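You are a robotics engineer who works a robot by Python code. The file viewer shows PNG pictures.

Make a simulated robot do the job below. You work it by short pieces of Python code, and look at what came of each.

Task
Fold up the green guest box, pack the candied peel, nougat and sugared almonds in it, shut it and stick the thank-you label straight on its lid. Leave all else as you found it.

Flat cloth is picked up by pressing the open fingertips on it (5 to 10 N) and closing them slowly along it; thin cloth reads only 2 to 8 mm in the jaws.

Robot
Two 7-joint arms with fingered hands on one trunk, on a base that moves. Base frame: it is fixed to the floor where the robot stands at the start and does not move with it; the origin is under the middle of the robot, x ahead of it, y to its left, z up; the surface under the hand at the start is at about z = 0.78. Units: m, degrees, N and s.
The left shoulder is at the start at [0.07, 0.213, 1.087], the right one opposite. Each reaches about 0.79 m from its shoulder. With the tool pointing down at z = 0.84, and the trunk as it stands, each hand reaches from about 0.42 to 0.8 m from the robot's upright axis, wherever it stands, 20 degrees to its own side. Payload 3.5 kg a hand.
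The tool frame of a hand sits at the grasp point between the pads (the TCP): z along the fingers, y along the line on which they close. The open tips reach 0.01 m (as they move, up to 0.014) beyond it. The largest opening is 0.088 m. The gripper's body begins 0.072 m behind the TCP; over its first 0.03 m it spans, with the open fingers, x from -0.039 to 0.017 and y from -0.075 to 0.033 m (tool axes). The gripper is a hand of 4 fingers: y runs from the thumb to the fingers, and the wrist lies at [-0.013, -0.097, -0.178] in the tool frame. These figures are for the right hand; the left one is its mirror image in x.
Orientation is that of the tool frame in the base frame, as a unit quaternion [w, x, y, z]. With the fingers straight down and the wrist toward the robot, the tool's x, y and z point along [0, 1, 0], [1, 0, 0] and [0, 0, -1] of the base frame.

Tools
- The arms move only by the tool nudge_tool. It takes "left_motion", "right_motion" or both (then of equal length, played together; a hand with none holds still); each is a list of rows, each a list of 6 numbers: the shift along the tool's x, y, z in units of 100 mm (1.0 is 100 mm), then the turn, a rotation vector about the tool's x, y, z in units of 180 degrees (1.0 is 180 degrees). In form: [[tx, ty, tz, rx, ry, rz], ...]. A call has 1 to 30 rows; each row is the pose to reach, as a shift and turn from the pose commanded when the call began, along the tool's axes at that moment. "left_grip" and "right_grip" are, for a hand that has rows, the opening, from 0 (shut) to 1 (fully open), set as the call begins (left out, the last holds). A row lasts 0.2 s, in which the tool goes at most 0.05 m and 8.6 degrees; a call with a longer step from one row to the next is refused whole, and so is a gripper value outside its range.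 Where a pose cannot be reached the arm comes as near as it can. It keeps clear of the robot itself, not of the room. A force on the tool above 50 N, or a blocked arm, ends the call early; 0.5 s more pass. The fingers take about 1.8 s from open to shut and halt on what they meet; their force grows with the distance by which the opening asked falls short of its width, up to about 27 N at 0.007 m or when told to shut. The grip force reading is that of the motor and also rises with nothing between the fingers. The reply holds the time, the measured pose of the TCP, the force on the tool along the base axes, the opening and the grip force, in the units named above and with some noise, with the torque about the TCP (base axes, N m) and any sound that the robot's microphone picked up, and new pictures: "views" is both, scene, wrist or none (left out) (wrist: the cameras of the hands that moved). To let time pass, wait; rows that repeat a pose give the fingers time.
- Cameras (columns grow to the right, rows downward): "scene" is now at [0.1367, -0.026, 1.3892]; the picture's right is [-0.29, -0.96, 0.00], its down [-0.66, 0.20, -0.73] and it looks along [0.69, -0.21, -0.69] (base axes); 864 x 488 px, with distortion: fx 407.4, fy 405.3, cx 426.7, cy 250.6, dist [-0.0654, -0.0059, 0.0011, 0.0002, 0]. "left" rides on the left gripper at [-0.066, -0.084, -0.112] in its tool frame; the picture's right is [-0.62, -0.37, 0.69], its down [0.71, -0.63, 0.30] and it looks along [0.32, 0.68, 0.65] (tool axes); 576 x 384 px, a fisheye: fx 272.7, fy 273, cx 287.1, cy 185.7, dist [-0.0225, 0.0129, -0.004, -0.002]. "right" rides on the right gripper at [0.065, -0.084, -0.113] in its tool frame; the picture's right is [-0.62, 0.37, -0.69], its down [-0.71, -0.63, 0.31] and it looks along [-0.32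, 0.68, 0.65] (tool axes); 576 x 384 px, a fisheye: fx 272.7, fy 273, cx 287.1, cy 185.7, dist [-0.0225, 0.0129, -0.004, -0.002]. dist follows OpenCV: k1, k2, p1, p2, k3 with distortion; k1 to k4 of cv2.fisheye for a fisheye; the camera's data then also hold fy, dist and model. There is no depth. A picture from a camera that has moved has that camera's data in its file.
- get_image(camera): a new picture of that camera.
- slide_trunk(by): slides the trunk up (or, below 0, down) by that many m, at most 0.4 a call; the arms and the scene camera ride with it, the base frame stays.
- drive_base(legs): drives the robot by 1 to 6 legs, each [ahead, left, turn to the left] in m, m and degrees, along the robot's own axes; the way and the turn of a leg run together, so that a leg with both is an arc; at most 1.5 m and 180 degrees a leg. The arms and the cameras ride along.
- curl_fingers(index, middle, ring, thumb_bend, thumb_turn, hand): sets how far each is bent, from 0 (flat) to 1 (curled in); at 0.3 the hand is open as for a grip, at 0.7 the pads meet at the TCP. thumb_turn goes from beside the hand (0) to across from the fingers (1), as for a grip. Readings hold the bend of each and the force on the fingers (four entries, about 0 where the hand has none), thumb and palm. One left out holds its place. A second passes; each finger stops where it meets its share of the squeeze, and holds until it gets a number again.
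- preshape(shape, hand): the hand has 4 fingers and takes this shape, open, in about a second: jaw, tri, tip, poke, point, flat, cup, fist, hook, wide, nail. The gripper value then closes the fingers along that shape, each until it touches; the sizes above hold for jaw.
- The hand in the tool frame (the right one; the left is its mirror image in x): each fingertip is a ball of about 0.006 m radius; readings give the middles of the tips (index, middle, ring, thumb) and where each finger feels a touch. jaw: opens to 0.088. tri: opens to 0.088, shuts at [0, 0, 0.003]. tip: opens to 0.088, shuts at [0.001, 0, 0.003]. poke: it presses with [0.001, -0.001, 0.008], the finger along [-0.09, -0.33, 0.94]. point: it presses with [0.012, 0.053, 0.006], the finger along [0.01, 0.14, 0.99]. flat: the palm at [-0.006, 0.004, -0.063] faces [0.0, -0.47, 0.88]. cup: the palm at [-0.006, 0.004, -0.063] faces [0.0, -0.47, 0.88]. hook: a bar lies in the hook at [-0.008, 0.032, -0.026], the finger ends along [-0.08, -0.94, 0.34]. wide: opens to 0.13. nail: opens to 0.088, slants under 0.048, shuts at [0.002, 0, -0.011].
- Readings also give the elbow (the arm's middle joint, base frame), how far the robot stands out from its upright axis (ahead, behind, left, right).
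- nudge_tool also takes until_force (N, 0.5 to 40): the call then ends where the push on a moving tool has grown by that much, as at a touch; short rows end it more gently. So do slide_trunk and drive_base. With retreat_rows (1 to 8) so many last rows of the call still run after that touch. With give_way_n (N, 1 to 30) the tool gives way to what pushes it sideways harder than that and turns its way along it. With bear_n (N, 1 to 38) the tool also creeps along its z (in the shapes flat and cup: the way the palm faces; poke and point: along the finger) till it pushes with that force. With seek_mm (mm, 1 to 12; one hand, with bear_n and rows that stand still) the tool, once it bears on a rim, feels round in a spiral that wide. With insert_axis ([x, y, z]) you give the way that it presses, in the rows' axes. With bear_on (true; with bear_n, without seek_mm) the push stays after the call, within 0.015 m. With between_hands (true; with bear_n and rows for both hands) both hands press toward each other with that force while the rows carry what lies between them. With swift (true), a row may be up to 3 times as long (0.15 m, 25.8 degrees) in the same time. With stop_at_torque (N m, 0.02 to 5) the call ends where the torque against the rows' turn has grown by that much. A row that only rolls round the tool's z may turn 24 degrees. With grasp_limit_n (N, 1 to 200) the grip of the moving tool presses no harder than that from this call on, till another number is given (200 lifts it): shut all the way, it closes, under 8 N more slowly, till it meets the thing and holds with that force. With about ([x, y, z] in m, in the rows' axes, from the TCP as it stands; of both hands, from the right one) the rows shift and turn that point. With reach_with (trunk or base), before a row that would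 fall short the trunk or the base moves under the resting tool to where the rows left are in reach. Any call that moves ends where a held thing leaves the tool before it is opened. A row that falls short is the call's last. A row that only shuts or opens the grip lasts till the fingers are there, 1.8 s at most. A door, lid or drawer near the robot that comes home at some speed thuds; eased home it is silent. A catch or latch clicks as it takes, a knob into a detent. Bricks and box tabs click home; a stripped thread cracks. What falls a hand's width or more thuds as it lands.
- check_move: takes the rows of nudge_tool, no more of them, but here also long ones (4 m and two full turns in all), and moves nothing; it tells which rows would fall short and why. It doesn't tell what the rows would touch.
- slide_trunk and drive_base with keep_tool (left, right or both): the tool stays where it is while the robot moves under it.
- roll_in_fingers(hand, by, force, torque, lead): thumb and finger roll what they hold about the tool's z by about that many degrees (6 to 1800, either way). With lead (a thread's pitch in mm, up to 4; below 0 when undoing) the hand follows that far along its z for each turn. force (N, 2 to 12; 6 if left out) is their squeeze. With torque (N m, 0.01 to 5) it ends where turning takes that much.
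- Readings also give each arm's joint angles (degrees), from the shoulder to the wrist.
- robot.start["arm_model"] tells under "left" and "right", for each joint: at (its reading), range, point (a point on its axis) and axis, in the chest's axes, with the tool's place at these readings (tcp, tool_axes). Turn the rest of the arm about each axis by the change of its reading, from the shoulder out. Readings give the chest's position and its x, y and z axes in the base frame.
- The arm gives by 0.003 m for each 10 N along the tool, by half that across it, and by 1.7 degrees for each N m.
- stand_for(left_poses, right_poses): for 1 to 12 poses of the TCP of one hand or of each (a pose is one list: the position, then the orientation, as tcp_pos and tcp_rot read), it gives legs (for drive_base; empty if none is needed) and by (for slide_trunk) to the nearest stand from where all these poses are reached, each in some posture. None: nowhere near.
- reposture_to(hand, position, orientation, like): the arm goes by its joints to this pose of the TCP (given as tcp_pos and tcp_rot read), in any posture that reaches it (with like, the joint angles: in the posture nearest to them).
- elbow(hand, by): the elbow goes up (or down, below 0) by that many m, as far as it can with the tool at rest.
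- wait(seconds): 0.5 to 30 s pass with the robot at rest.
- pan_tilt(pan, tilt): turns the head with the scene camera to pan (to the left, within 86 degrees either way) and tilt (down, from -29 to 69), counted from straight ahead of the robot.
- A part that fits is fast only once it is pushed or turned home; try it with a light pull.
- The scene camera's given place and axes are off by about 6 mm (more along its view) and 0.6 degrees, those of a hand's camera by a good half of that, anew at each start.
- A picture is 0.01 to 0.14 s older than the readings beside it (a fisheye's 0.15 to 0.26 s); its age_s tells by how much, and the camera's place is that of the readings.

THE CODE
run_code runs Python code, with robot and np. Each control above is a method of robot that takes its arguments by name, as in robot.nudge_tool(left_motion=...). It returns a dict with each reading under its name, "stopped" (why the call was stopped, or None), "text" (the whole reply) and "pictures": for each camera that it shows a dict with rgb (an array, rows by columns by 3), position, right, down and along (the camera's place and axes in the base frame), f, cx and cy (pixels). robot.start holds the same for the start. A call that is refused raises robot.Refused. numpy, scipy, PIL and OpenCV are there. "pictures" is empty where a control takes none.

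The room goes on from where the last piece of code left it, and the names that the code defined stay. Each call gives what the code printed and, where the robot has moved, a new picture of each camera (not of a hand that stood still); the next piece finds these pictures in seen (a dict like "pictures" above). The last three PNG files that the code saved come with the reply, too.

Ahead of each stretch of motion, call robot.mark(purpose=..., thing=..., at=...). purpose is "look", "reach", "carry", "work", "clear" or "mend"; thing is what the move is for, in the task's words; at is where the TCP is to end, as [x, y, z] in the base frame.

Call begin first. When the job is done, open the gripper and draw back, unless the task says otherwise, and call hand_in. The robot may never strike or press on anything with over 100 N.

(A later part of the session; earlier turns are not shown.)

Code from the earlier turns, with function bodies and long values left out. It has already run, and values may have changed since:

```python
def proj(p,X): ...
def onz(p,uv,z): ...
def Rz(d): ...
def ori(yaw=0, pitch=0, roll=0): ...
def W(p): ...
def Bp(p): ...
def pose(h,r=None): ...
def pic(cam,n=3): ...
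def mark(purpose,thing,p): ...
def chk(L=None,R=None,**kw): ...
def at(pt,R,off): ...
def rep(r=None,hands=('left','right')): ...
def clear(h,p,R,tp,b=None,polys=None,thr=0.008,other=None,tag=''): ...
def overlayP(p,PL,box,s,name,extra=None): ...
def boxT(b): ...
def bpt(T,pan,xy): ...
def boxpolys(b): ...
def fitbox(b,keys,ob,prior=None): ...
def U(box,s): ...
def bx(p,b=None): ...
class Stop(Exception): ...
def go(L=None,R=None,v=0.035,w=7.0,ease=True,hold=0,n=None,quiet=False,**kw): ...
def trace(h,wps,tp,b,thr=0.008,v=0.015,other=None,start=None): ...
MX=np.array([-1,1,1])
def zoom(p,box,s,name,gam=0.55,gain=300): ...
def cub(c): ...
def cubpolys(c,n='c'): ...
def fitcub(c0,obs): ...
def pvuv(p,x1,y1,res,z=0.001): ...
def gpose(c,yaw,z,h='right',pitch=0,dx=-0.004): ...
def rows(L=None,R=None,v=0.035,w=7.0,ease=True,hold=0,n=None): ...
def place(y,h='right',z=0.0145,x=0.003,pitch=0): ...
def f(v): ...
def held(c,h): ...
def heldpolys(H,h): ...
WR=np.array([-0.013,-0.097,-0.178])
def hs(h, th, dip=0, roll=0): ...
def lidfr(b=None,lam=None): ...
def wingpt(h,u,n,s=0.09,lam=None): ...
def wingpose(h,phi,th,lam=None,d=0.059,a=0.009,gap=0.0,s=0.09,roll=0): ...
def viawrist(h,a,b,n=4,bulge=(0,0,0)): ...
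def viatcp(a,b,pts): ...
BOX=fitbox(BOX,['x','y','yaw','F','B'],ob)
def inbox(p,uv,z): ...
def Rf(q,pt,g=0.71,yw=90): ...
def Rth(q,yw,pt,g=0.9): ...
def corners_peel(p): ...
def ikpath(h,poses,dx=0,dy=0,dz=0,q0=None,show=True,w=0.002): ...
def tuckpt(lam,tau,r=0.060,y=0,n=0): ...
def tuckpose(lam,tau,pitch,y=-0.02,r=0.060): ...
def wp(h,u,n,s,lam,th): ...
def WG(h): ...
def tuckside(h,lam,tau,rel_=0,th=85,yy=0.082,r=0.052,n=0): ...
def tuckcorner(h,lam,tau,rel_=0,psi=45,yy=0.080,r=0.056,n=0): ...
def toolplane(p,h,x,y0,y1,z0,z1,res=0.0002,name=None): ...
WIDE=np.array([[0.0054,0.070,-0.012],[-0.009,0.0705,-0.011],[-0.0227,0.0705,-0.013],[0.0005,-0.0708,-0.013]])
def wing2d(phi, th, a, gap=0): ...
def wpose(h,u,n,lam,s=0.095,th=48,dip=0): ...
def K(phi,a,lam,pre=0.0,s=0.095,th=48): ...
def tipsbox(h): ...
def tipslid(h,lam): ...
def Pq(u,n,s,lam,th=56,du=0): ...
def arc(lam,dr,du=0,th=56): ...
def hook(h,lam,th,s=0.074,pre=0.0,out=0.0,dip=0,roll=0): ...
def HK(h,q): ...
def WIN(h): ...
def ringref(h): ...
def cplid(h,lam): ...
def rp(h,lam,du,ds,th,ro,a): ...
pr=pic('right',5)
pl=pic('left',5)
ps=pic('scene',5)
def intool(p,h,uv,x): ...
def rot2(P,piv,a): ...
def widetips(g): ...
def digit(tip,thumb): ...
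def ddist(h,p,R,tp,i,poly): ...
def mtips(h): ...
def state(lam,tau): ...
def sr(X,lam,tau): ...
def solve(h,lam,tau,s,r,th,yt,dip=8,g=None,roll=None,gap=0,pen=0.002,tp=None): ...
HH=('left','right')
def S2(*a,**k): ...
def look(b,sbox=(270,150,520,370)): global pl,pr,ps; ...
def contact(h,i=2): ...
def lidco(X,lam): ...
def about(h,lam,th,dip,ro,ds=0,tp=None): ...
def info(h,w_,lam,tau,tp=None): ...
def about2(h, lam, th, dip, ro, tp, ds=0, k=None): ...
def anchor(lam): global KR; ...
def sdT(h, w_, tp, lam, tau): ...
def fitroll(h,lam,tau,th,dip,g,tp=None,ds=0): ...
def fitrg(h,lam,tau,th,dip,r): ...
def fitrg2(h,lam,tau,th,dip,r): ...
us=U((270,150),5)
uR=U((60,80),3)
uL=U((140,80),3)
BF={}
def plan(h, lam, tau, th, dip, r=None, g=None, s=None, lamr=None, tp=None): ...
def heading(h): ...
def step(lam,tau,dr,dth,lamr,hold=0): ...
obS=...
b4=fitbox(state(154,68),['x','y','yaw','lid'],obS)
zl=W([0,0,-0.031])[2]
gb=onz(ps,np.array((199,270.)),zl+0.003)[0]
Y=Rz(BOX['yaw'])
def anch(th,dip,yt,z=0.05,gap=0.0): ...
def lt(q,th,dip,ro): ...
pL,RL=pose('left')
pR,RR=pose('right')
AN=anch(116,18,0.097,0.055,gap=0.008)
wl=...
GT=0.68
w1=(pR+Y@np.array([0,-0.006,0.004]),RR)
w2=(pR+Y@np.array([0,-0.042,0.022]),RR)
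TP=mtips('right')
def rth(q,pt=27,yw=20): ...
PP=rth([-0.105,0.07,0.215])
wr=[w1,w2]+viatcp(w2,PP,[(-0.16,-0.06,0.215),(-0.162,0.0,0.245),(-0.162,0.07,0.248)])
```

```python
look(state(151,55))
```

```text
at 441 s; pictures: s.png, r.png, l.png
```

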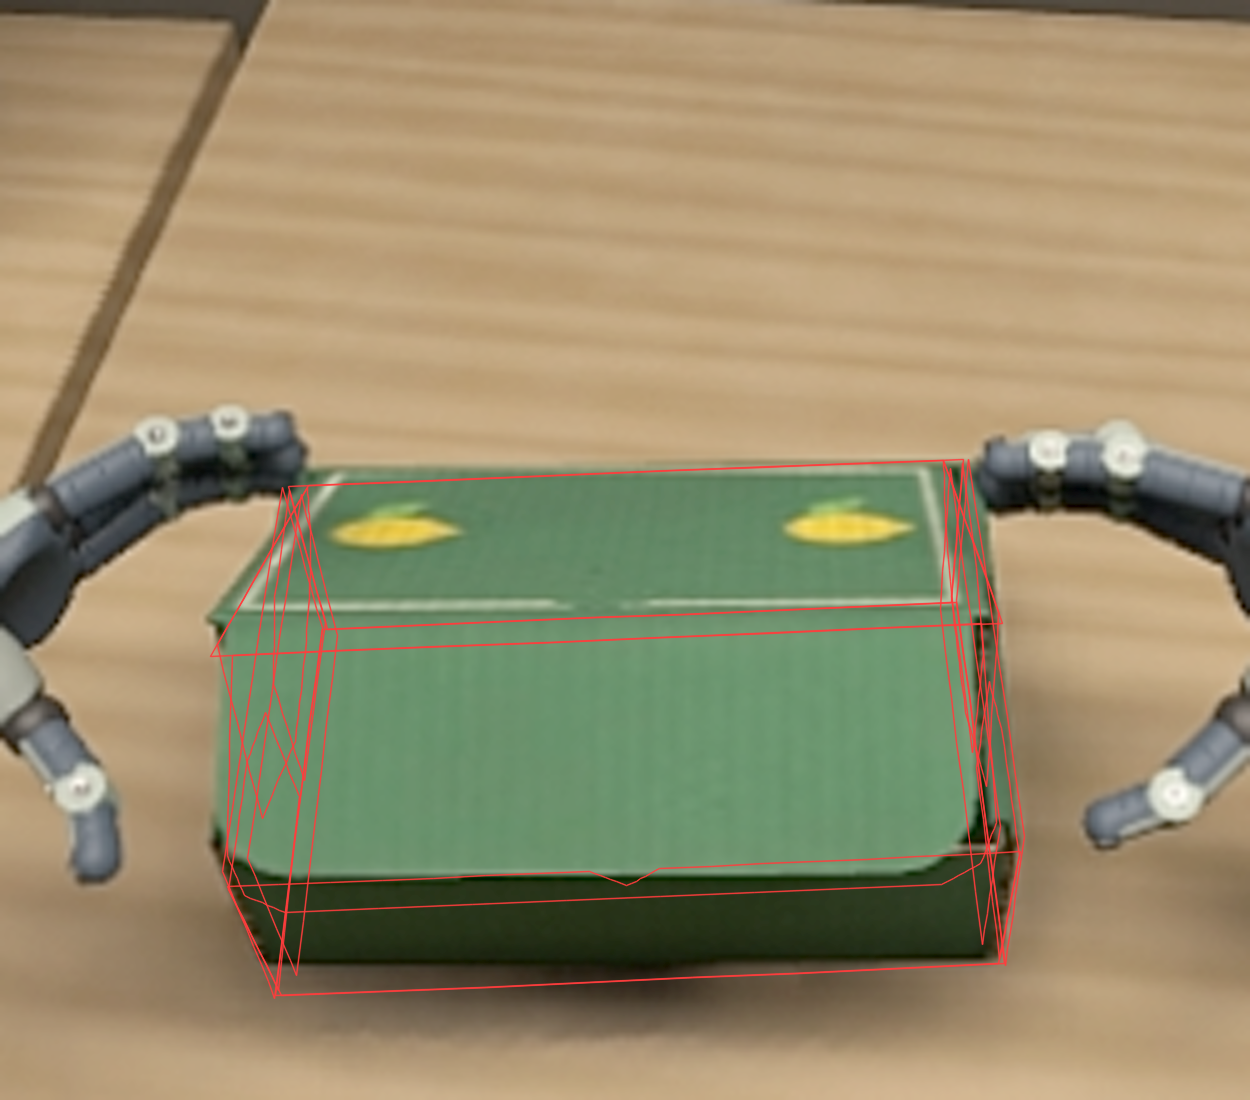

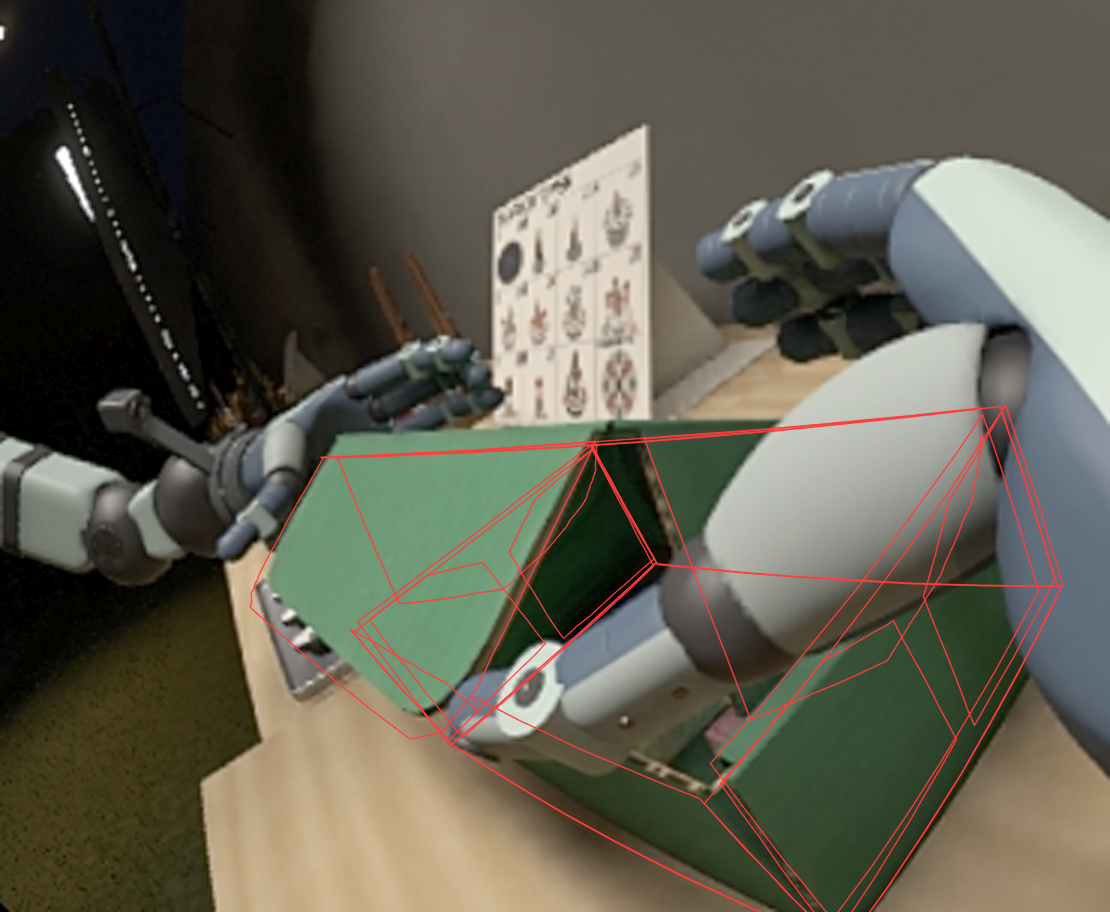

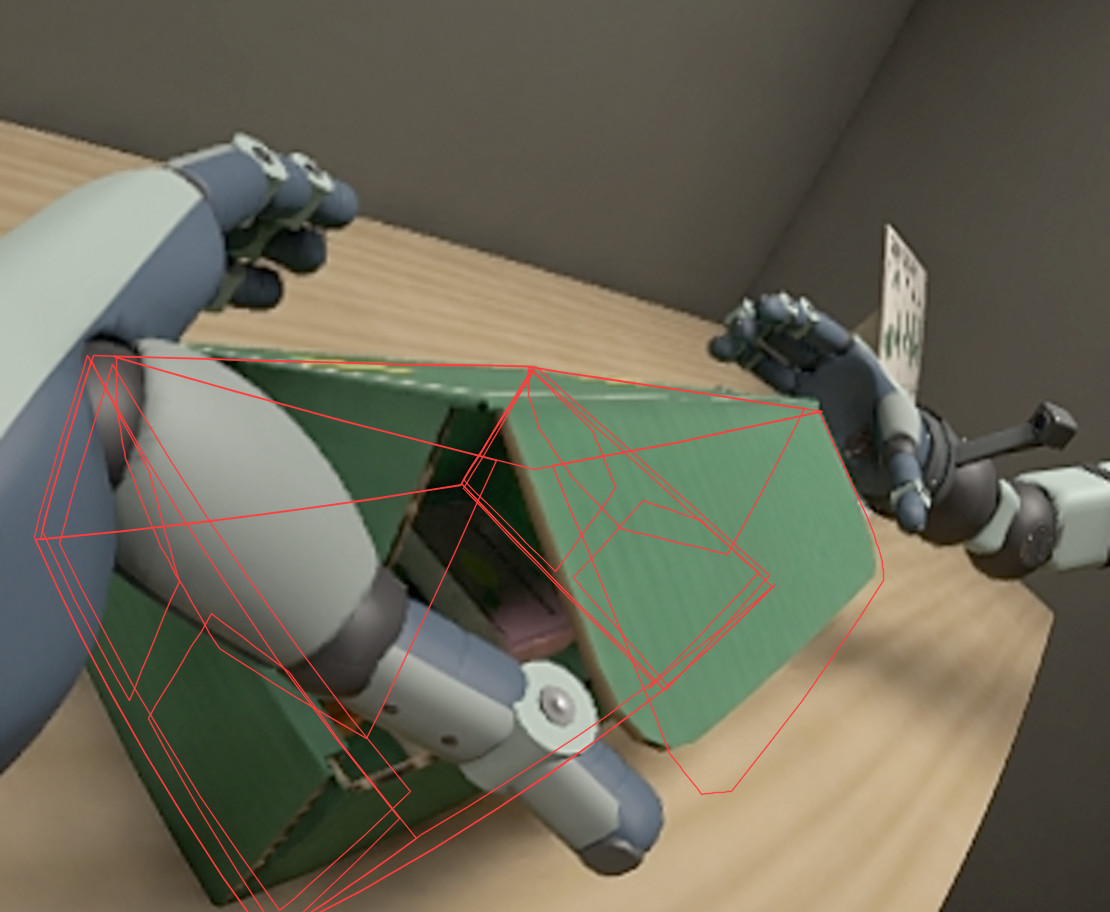

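```python
obS=[(ps,'lid',(0.306,0.111),us(208,619)),(ps,'lid',(0.306,-0.111),us(996,617)),(ps,'base',(-0.078,0.121),us(262,963)),(ps,'base',(-0.078,-0.121),us(1000,957))]
obR=[(pr,'lid',(0.306,-0.111),uR(610,425)),(pr,'F',(-0.156,-0.118),uR(711,795)),(pr,'lid',(0.306,0.111),uR(337,437)),(pr,'tuck',(0.373,0.1),uR(268,572)),(pr,'tuck',(0.378,-0.089),uR(412,710))]
obL=[(pl,'lid',(0.306,0.111),uL(484,403)),(pl,'F',(-0.156,0.118),uL(346,787)),(pl,'lid',(0.306,-0.111),uL(818,402)),(pl,'tuck',(0.373,-0.1),uL(877,570)),(pl,'tuck',(0.378,0.089),uL(680,743)),(pl,'base',(-0.078,0.121),uL(218,903))]
BF['S']=fitbox(state(150,55),['x','y','yaw','lid'],obS);b0=dict(BF['S'])
for nm,ob in (('right',obR),('left',obL)): BF[nm]=fitbox(b0,['x','y','z','lid','tuck'],ob)
BOX.update(x=BF['S']['x']-0.001,y=BF['S']['y']-0.001,yaw=BF['S']['yaw']);Y=Rz(BOX['yaw'])
AN=anch(116,18,0.097,0.055,gap=0.008)
wl=[lt([0.058,0.106,0.132],113,12,-3),lt([0.096,0.104,0.105],116,16,0),lt([0.099,0.099,0.075],116,18,0),AN]
PP=rth([-0.103,0.075,0.185])
wr=viatcp(pose('right'),PP,[(-0.16,-0.06,0.205),(-0.155,0.0,0.23),(-0.15,0.08,0.228)])
trace('left',wl,WIDE,state(149,55),thr=0.008);trace('right',wr,TP,state(146,55),thr=0.015)
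chk(L=wl,R=wr,v=0.03,w=7.5)
```

```text
{'x': -0.0976, 'y': 0.0527, 'yaw': 0.2113, 'lid': 61.8004} res [0.4 0.6 1.  0.8]
{'x': -0.0991, 'y': 0.0522, 'z': -0.0013, 'lid': 60.2749, 'tuck': 56.4849} res [1.4 5.2 1.2 0.9 1.1]
{'x': -0.0962, 'y': 0.0557, 'z': 0.0018, 'lid': 61.3415, 'tuck': 54.5953} res [4.8 4.4 1.7 6.3 1.9 1.2]
0.25 left 
0.50 left 
0.75 left 
1.00 left 
1.25 left 
1.50 left 
1.75 left 
2.00 left 
2.25 left 
2.50 left 
2.75 left 
3.00 left 
3.25 left 
3.50 left 
3.75 left 
4.00 left idxT-B 7
0.25 right rngT-lid 15, rngT-wR 15
0.50 right 
0.75 right 
1.00 right 
1.25 right 
1.50 right 
1.75 right 
2.00 right 
2.25 right 
2.50 right 
2.75 right 
3.00 right 
3.25 right 
3.50 right 
3.75 right 
4.00 right 
every row is in reach
at 441 s; pictures: scene
```

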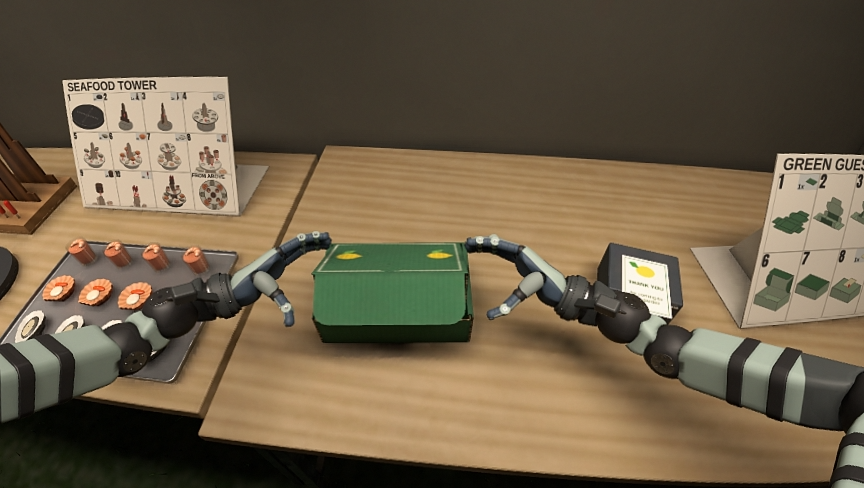

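```python
go(L=wl,R=wr,v=0.03,w=7.5)
for h in HH: print(h,tipsbox(h).round(4))
ps=pic('scene');pr=pic('right');pl=pic('left');b=state(150,55)
overlayP(ps,boxpolys(b),(230,150,520,370),4,'s.png');overlayP(pr,boxpolys(b),(0,0,576,384),2,'r.png');overlayP(pl,boxpolys(b),(0,0,576,384),2,'l.png');
```

```text
t 444.1 stopped: None
left p [-0.0717  0.1663  0.0624] ypr [-25.7   0.4 -72.1] F [-0.3  1.  -0.7] w 0.1295 ff [0.0, 0.1, 0.1, 0.1, 0.0, 0.1] q [ 72.  36.  65.  42. -35. -64.  -6.]
right p [-0.1543  0.1448  0.2056] ypr [19.9 27.3 -0.1] F [-0.   0.7 -0.1] w 0.0987 ff [0.1, 0.1, 0.0, 0.0, 0.0, 0.0] q [121.  -7.  75. 102.  66.  38.   1.]
left [[ 0.0949  0.0924  0.0719]
 [ 0.0968  0.0949  0.0576]
 [ 0.0999  0.1014  0.0459]
 [-0.0316  0.1566  0.0661]]
right [[-0.0126  0.1135  0.2313]
 [-0.0056  0.1014  0.2301]
 [-0.0025  0.0878  0.2336]
 [-0.1021  0.077   0.1818]]
at 444 s; pictures: scene, right, left, s.png, r.png, l.png
```

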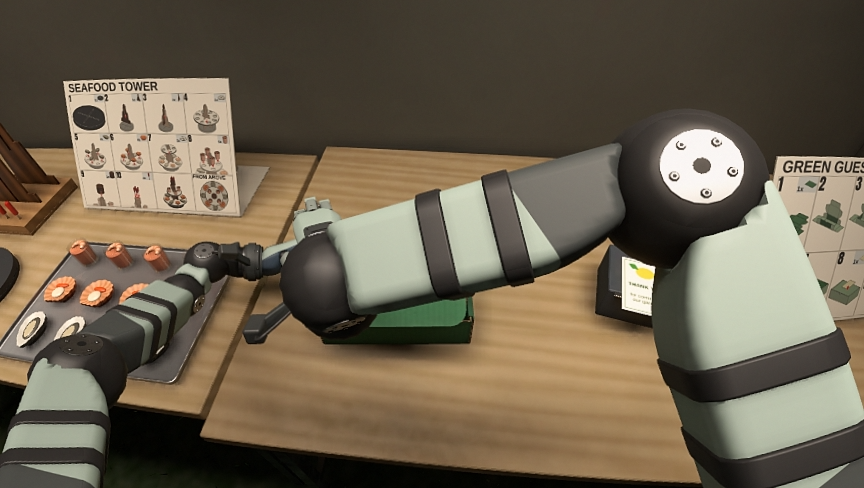

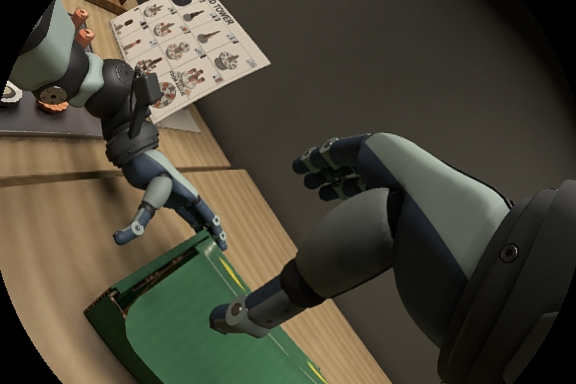

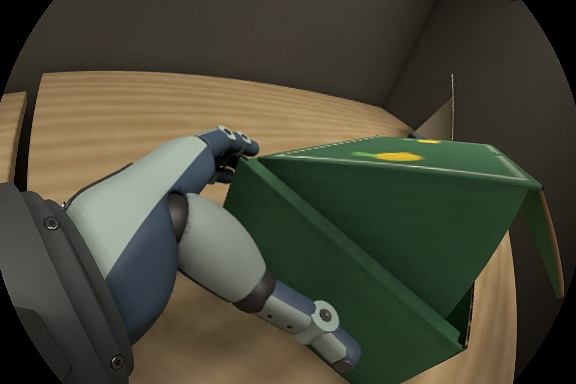

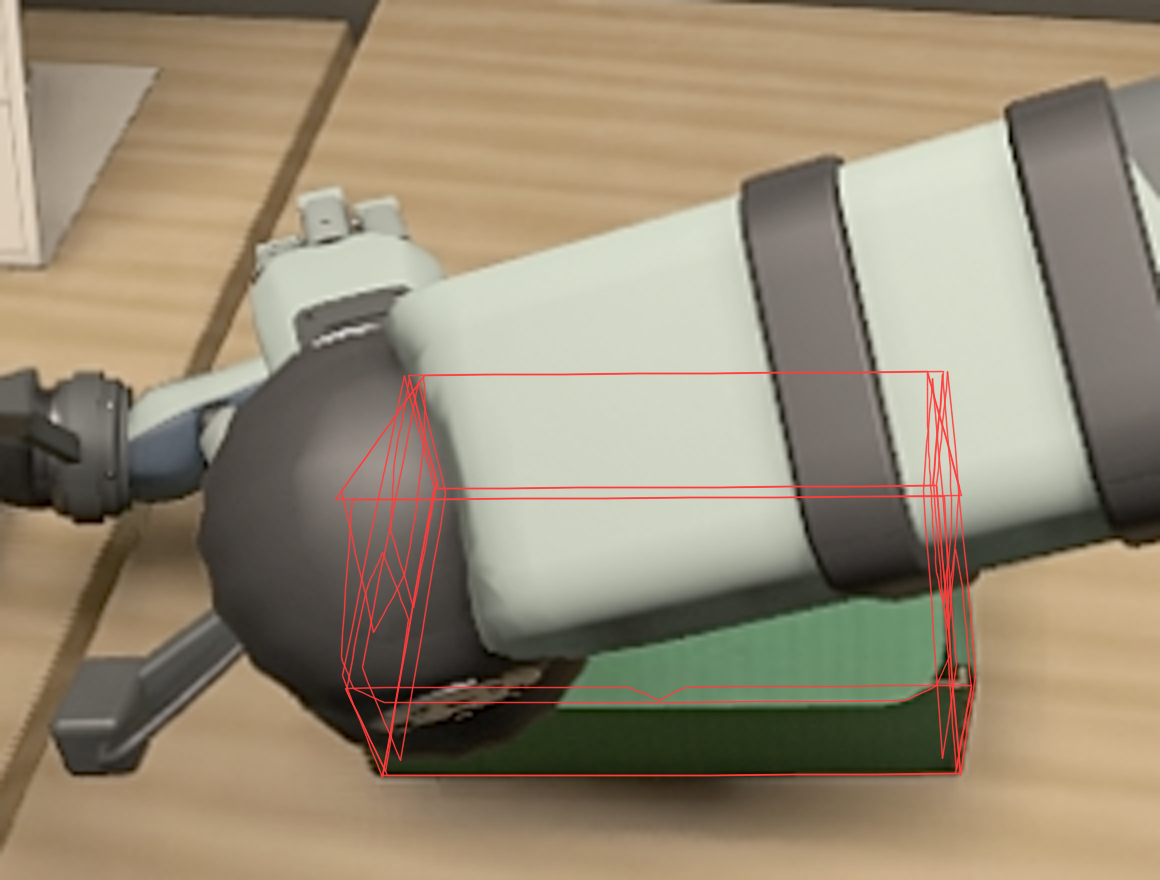

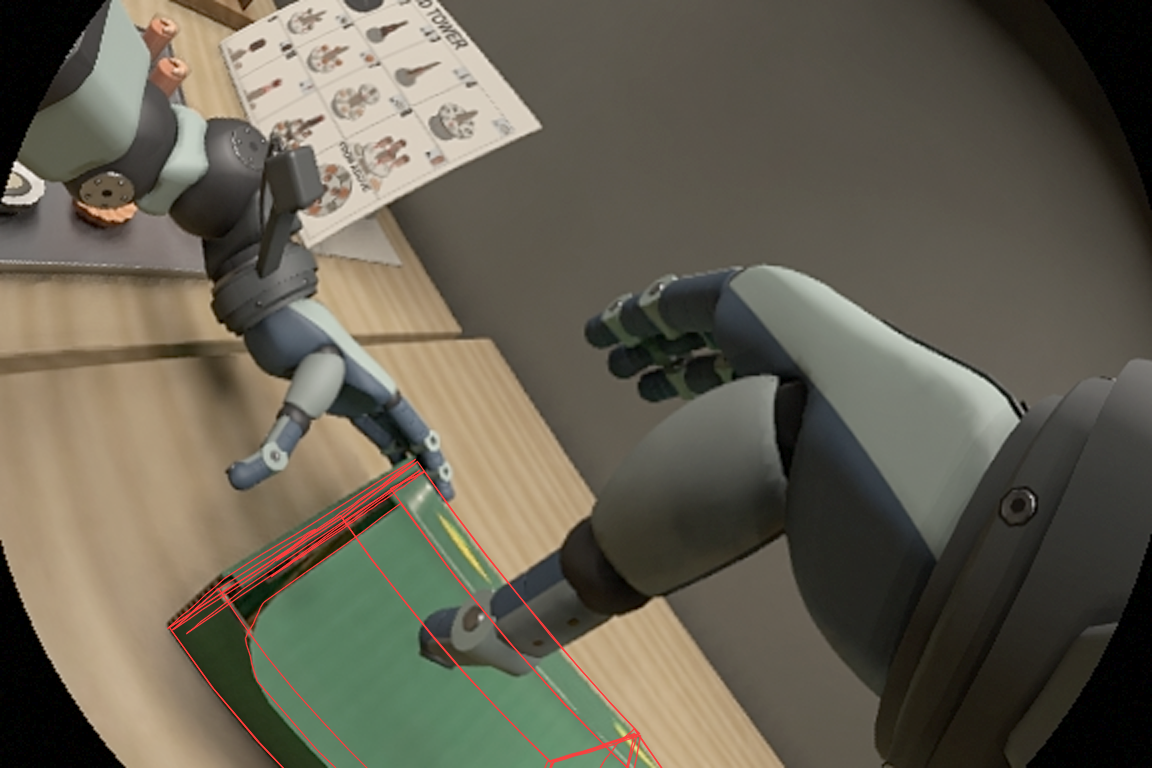

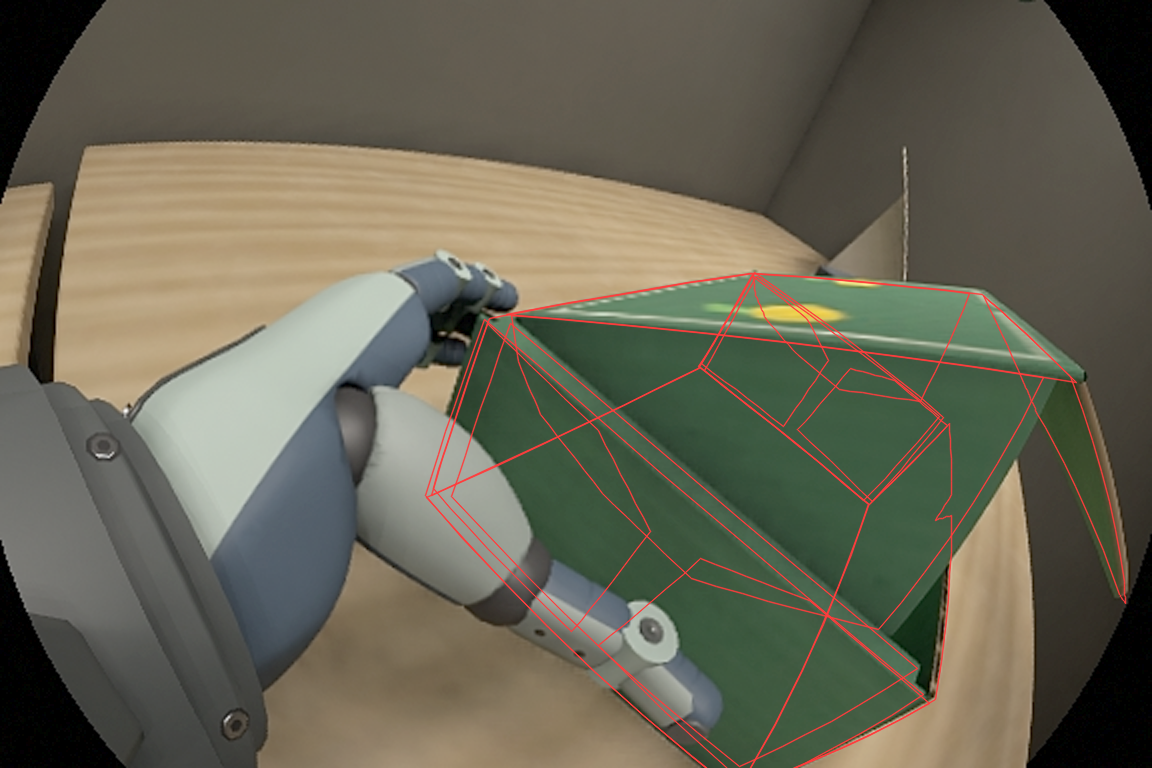

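```python
def tk(lam,tau,r,gap=0,y=0.083): return rth(tuckpt(lam,tau,r,y,-0.0078-gap))
pL,RL=pose('left')
mark('work','tuck flap of the green guest box',tk(156,97,0.052)[0])
go(L=[(pL+Y@np.array([-0.0085,0.002,-0.002]),RL)],R=[tk(150.5,55,0.058,0.004)],v=0.010)
TKp=[tk(150.5,55,0.058),tk(150,65,0.057),tk(149.5,76,0.055),tk(149,87,0.0535),tk(148.5,98,0.052)]
for w_,q in zip(TKp[::2],((150.5,55),(149.5,76),(148.5,98))): clear('right',*w_,TP,state(*q),thr=0.015,other=('left',*pose('left'),WIDE))
go(R=TKp,v=0.005,hold=2)
rep(hands=['left'])
print(tipsbox('right')[3].round(4),tuckpt(148.5,98,0.052,0.083,-0.0078).round(4))
def look2(b):
    global pr,pl
    pr=pic('right');pl=pic('left')
    overlayP(pr,boxpolys(b),(20,160,320,384),3,'r.png');overlayP(pl,boxpolys(b),(376,110,576,384),4,'l.png');zoom(pl,(376,110,576,384),4,'l0.png',gam=0.6,gain=300)
look2(state(149,95))
```

```text
t 445.7 stopped: None
left p [-0.08    0.1683  0.0603] ypr [-25.7   0.4 -72.1] F [-0.6 -0.7  0.6] w 0.1295 ff [0.0, 0.0, 0.0, 0.0, 0.0, 0.0] q [ 73.  37.  63.  45. -36. -62.  -6.]
right p [-0.1634  0.1508  0.1654] ypr [20.6 26.8  0.1] F [-0.5 -0.5 -0.1] w 0.0987 ff [0.0, 0.0, 0.0, 0.1, 0.0, 0.0] q [117. -11.  71. 102.  65.  42.   4.]
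 right thbT-tuck -0
 right thbT-tuck -0
 right thbT-tuck 0
t 448.6 stopped: None
right p [-0.1293  0.153   0.1388] ypr [19.9 26.9 -0.3] F [-3.4 -0.2  0.3] w 0.0984 ff [0.1, 0.1, 0.1, 0.1, 3.5, 0.0] q [114. -11.  65.  95.  55.  43.  -4.]
  > left_mean force: [2.84, -0.59, 0.06]
  > left_touch: [[-0.0088, 0.0539, -0.0362], -, -, -]
  > right_mean force: [-3.37, 1.28, 1.3]
  > right_touch: [-, -, -, [-0.001, -0.0528, 0.0023]]
t 448.6 stopped: None
left p [-0.0784  0.1701  0.0606] ypr [-25.7   0.4 -72.2] F [ 3.7  0.9 -0.1] w 0.1295 ff [3.3, 0.0, 0.1, 0.1, 0.1, 0.1] q [ 73.  37.  63.  45. -36. -62.  -6.]
  > left_mean force: [2.84, -0.59, 0.06]
  > left_touch: [[-0.0088, 0.0539, -0.0362], -, -, -]
  > right_mean force: [-3.37, 1.28, 1.3]
  > right_touch: [-, -, -, [-0.001, -0.0528, 0.0023]]
[-0.0768  0.0847  0.1148] [-0.0777  0.083   0.1148]
at 449 s; pictures: scene, right, left, r.png, l.png, l0.png
```

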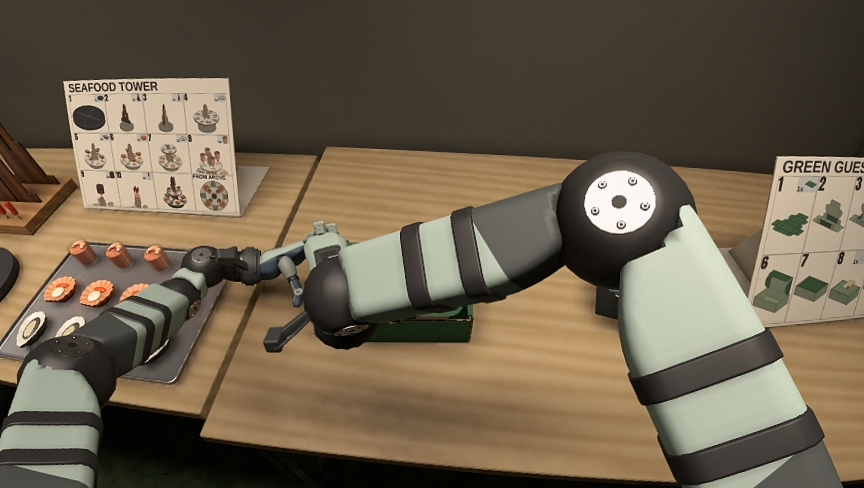

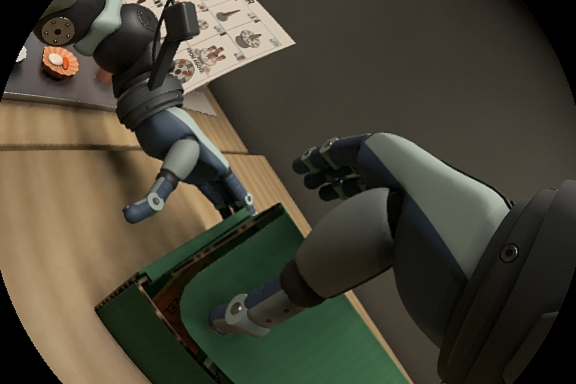

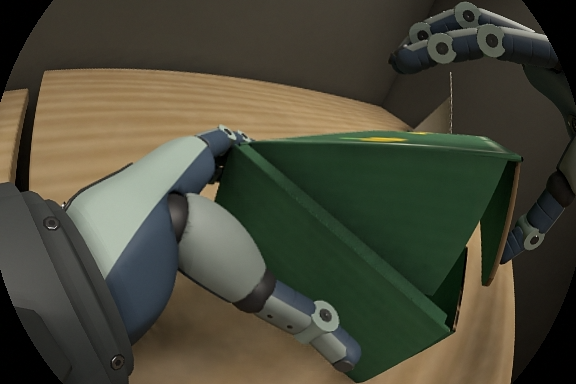

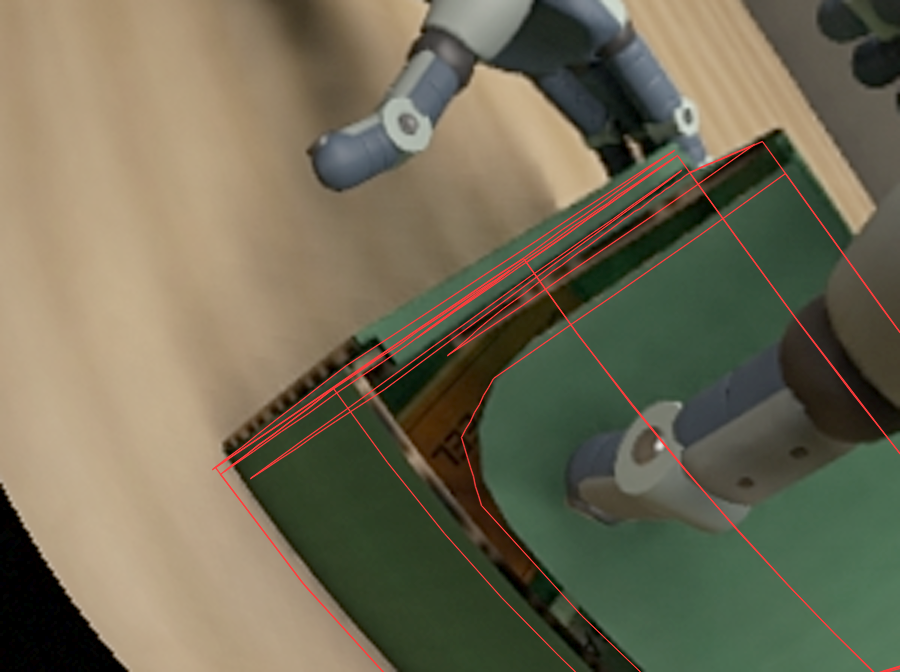

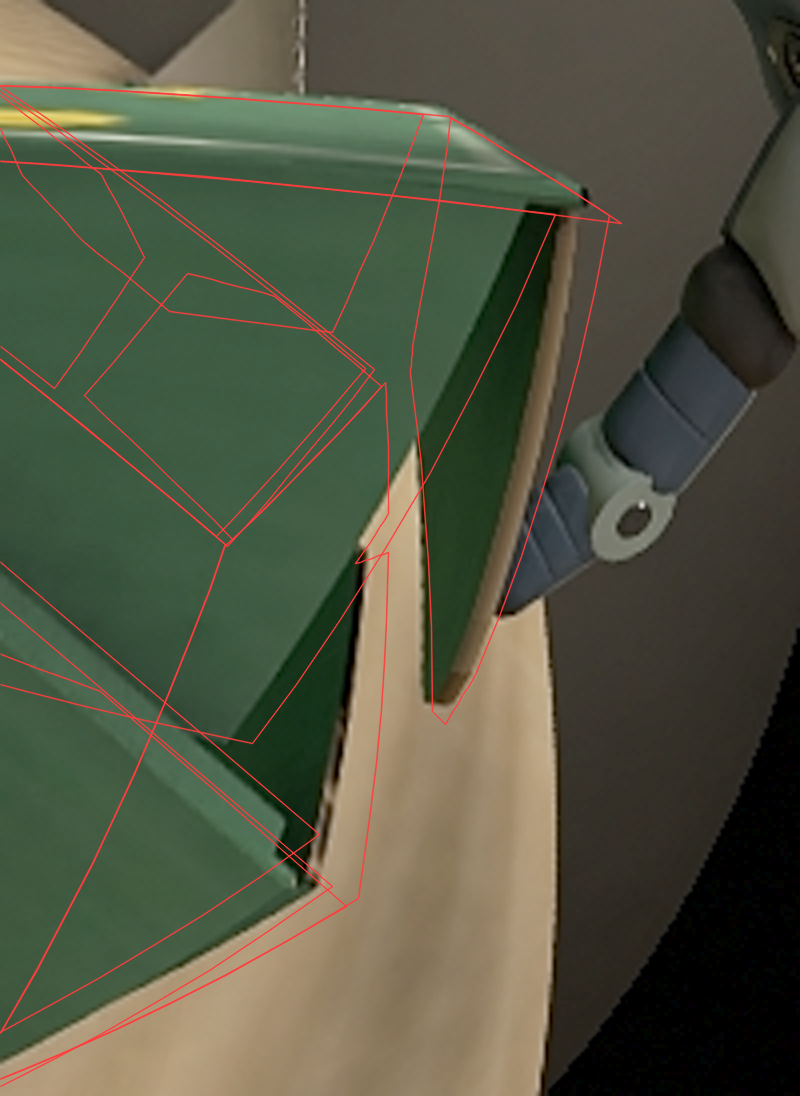

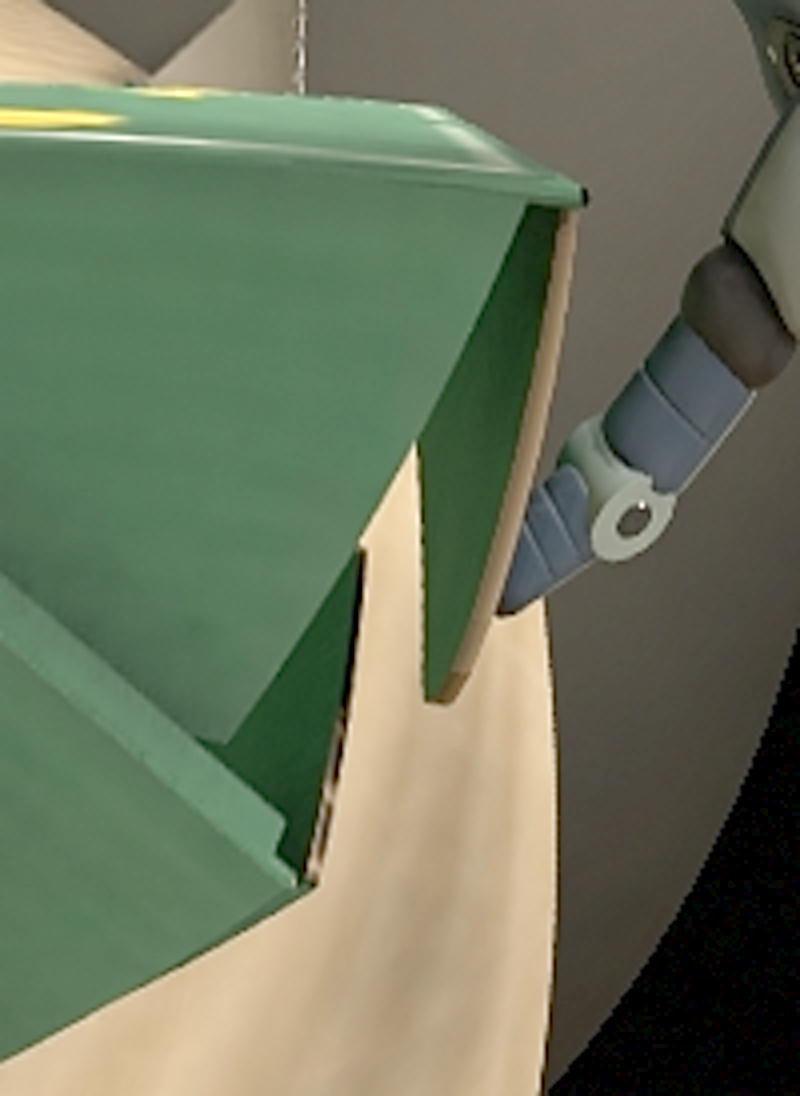

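```python
uL=U((376,110),4);uR=U((20,160),3)
obL=[(pl,'lid',(0.306,0.111),uL(586,197)),(pl,'F',(-0.156,0.118),uL(312,884)),(pl,'tuck',(0.378,0.089),uL(428,700)),(pl,'wL',(0.274,0.179),uL(228,742)),(pl,'lid',(0.306,-0.111),uL(443,108))]
obR=[(pr,'F',(-0.156,0.118),uR(357,378)),(pr,'lid',(0.306,0.111),uR(778,131)),(pr,'base',(-0.078,0.121),uR(224,450)),(pr,'tuck',(0.378,0.089),uR(492,495)),(pr,'tuck',(0.362,0.105),uR(500,376))]
b0=state(149,93)
for nm,ob,keys in (('L',obL,['x','y','lid','tuck','F']),('R',obR,['x','y','z','lid','tuck']),('LR',obL+obR,['x','y','z','yaw','lid','tuck','F'])):
    bb=BF[nm]=fitbox(b0,keys,ob);T=boxT(bb);Mi=np.linalg.inv(T['base']);print('  tip',(Mi@np.r_[bpt(T,'tuck',(0.378,0)),1])[:3].round(4),'wall top',(Mi@np.r_[bpt(T,'F',(-0.156,0)),1])[:3].round(4))
ps=pic('scene');zoom(ps,(380,290,490,360),8,'s.png',gam=0.6,gain=300)
```

```text
{'x': -0.0943, 'y': 0.0558, 'lid': 59.5558, 'tuck': 93.4983, 'F': 88.507} res [3.8 0.6 2.1 1.  1.3]
  tip [-0.0837 -0.      0.093 ] wall top [-0.0791 -0.      0.079 ]
{'x': -0.0974, 'y': 0.0517, 'z': 0.0074, 'lid': 61.6814, 'tuck': 95.1248} res [2.2 0.6 2.3 1.3 1.8]
  tip [-0.0822  0.      0.0862] wall top [-0.0832 -0.      0.0788]
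{'x': -0.0955, 'y': 0.0513, 'z': -0.0022, 'yaw': -0.2637, 'lid': 59.0287, 'tuck': 93.1097, 'F': 87.4384} res [0.2 1.2 0.3 3.9 1.2 2.  3.3 3.7 0.7 3. ]
  tip [-0.084   0.      0.0948] wall top [-0.0805  0.      0.0789]
at 449 s; pictures: s.png
```

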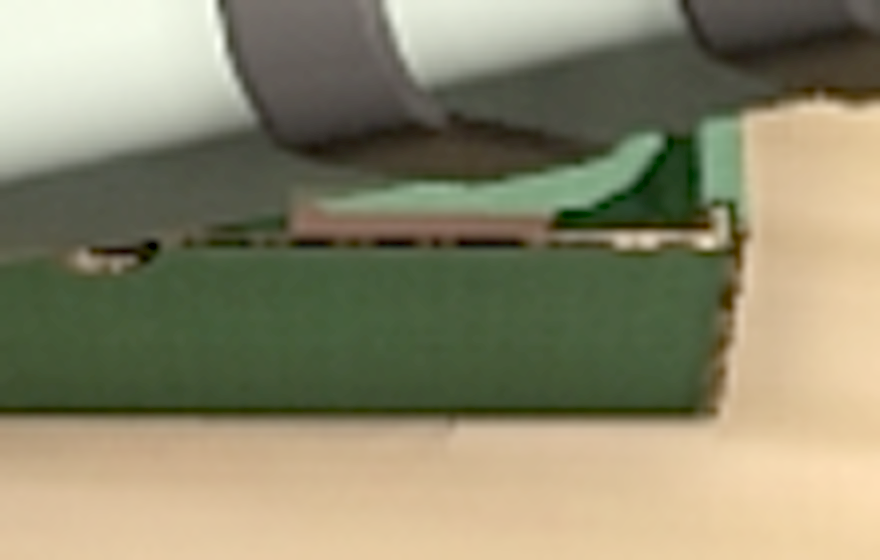

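```python
BOX.update(x=-0.095,y=0.053,yaw=-0.2,F=88);Y=Rz(BOX['yaw'])
def dtk(a,b,r0=0.052,r1=0.052): return Y@(tuckpt(*b,r1,0,-0.0078)-tuckpt(*a,r0,0,-0.0078))
pR,RR=pose('right');a0=(148.5,93.3)
go(R=[(pR+dtk(a0,(149.3,99)),RR),(pR+dtk(a0,(152,102)),RR)],v=0.003,hold=2)
look2(state(152,101))
```

```text
t 450.8 stopped: None
right p [-0.1235  0.1529  0.1243] ypr [19.8 26.9 -0.3] F [-1.6 -0.4  1.7] w 0.0973 ff [0.1, 0.0, 0.0, 0.0, 2.5, 0.0] q [112. -12.  63.  94.  52.  44.  -5.]
  > left_mean force: [3.12, -0.82, 0.27]
  > left_touch: [[-0.0085, 0.0545, -0.0347], -, -, -]
  > right_mean force: [-2.03, 0.74, 1.72]
  > right_touch: [-, -, -, [-0.0008, -0.0534, 0.0019]]
at 451 s; pictures: scene, right, r.png, l.png, l0.png
```

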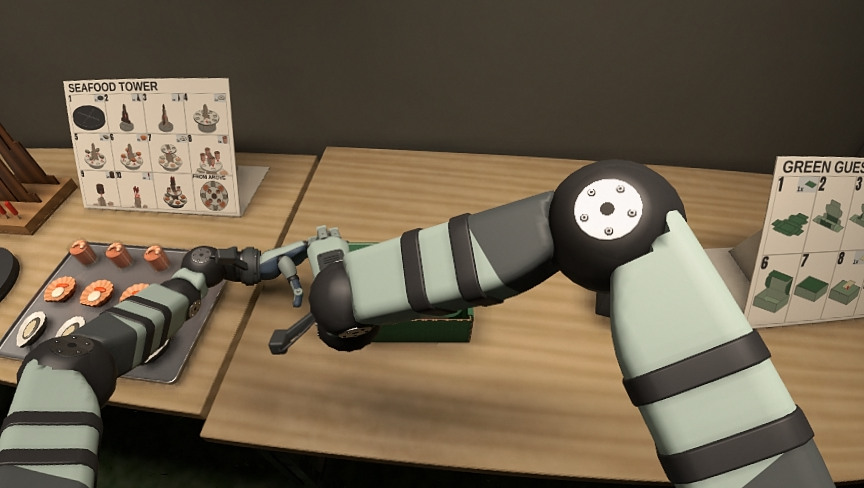

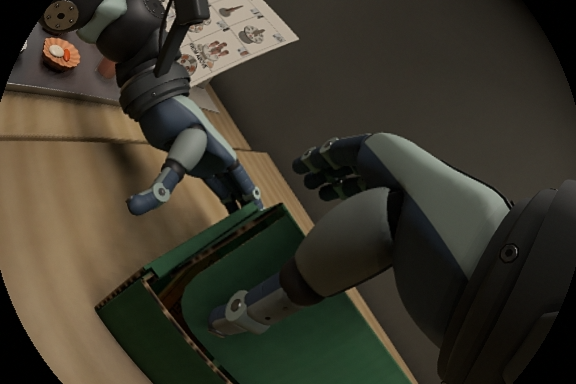

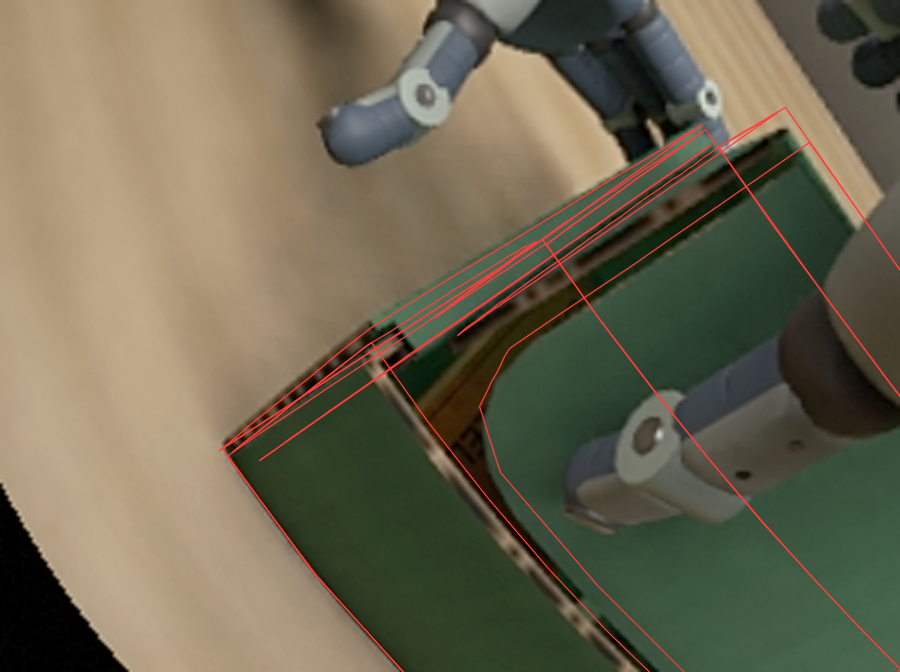

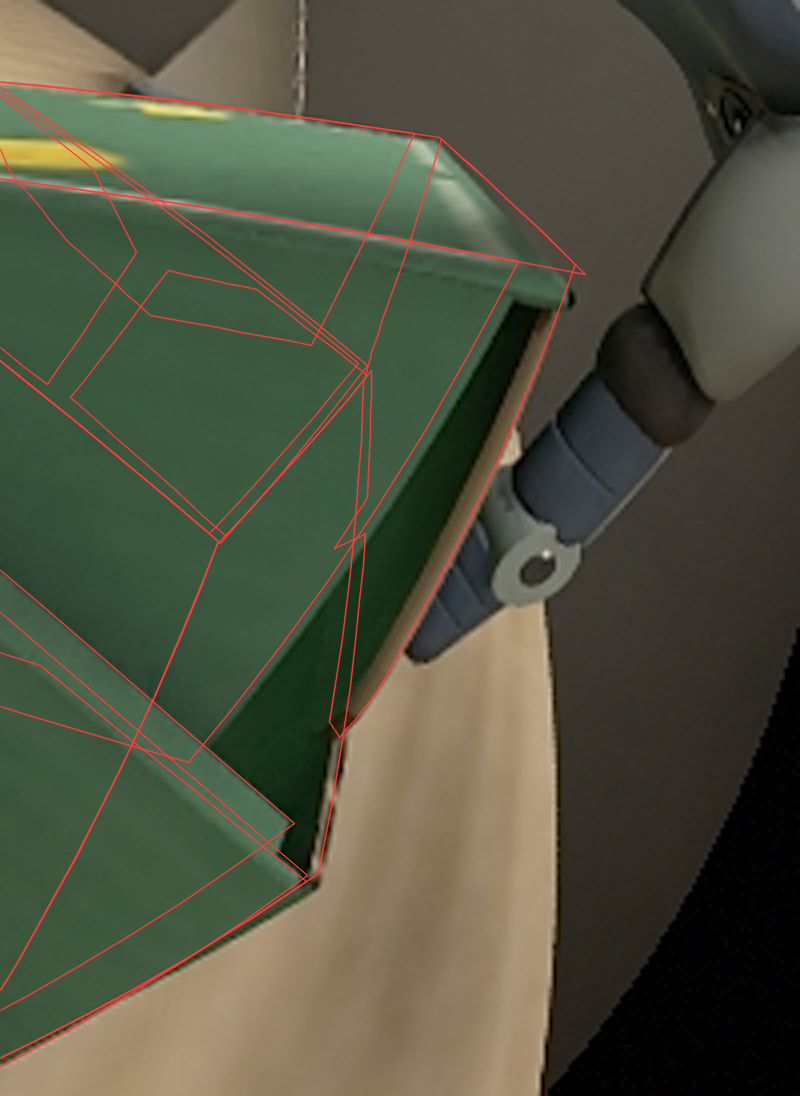

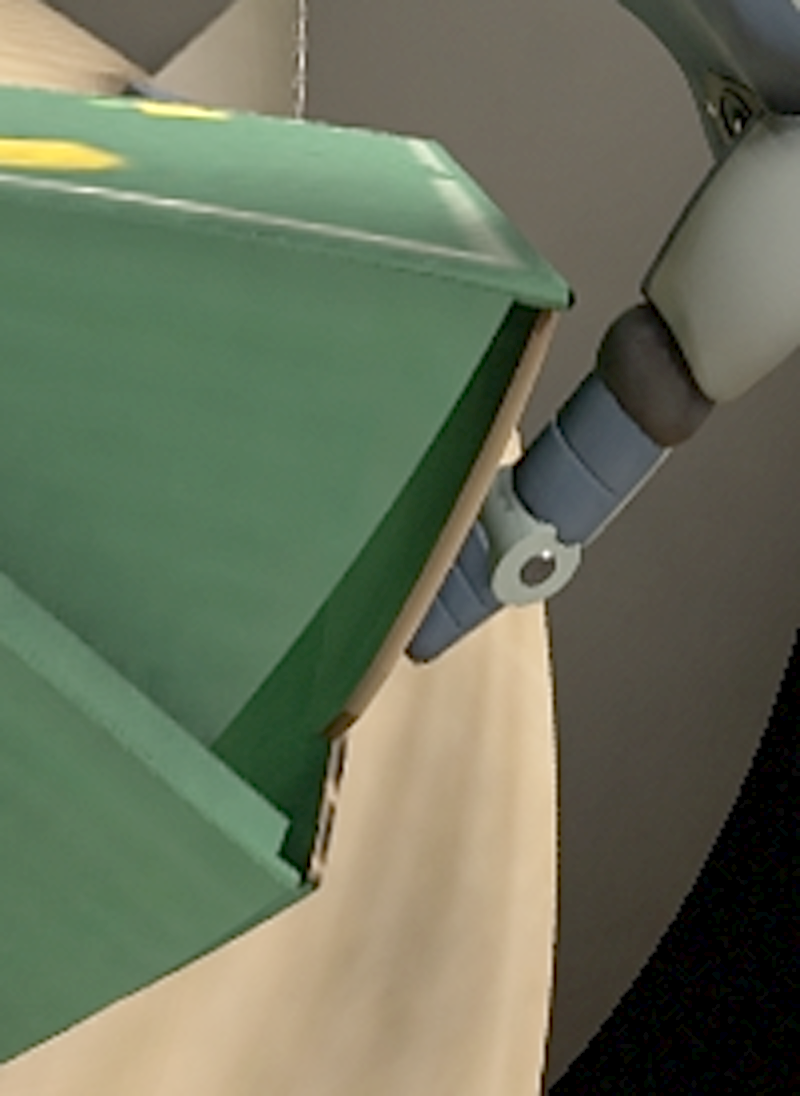

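```python
pR,RR=pose('right')
go(R=[(pR+Y@np.array([0.0015,0,-0.0005]),RR),(pR+Y@np.array([0.0012,0,-0.0095]),RR)],v=0.0025,hold=2)
print(tipsbox('right')[3].round(4))
look2(state(156,100))
```

```text
t 452.5 stopped: None
right p [-0.1216  0.1515  0.1179] ypr [19.9 26.9 -0.3] F [-2.9 -0.2  1. ] w 0.0981 ff [0.0, 0.0, 0.0, 0.0, 2.9, 0.0] q [112. -12.  62.  93.  51.  45.  -6.]
  > left_mean force: [2.78, -0.92, 0.28]
  > left_touch: [[-0.0084, 0.0546, -0.0347], -, -, -]
  > right_mean force: [-2.02, 1.11, 1.79]
  > right_touch: [-, -, -, [-0.0024, -0.0521, 0.0013]]
[-0.0749  0.0801  0.0942]
at 453 s; pictures: scene, right, r.png, l.png, l0.png
```

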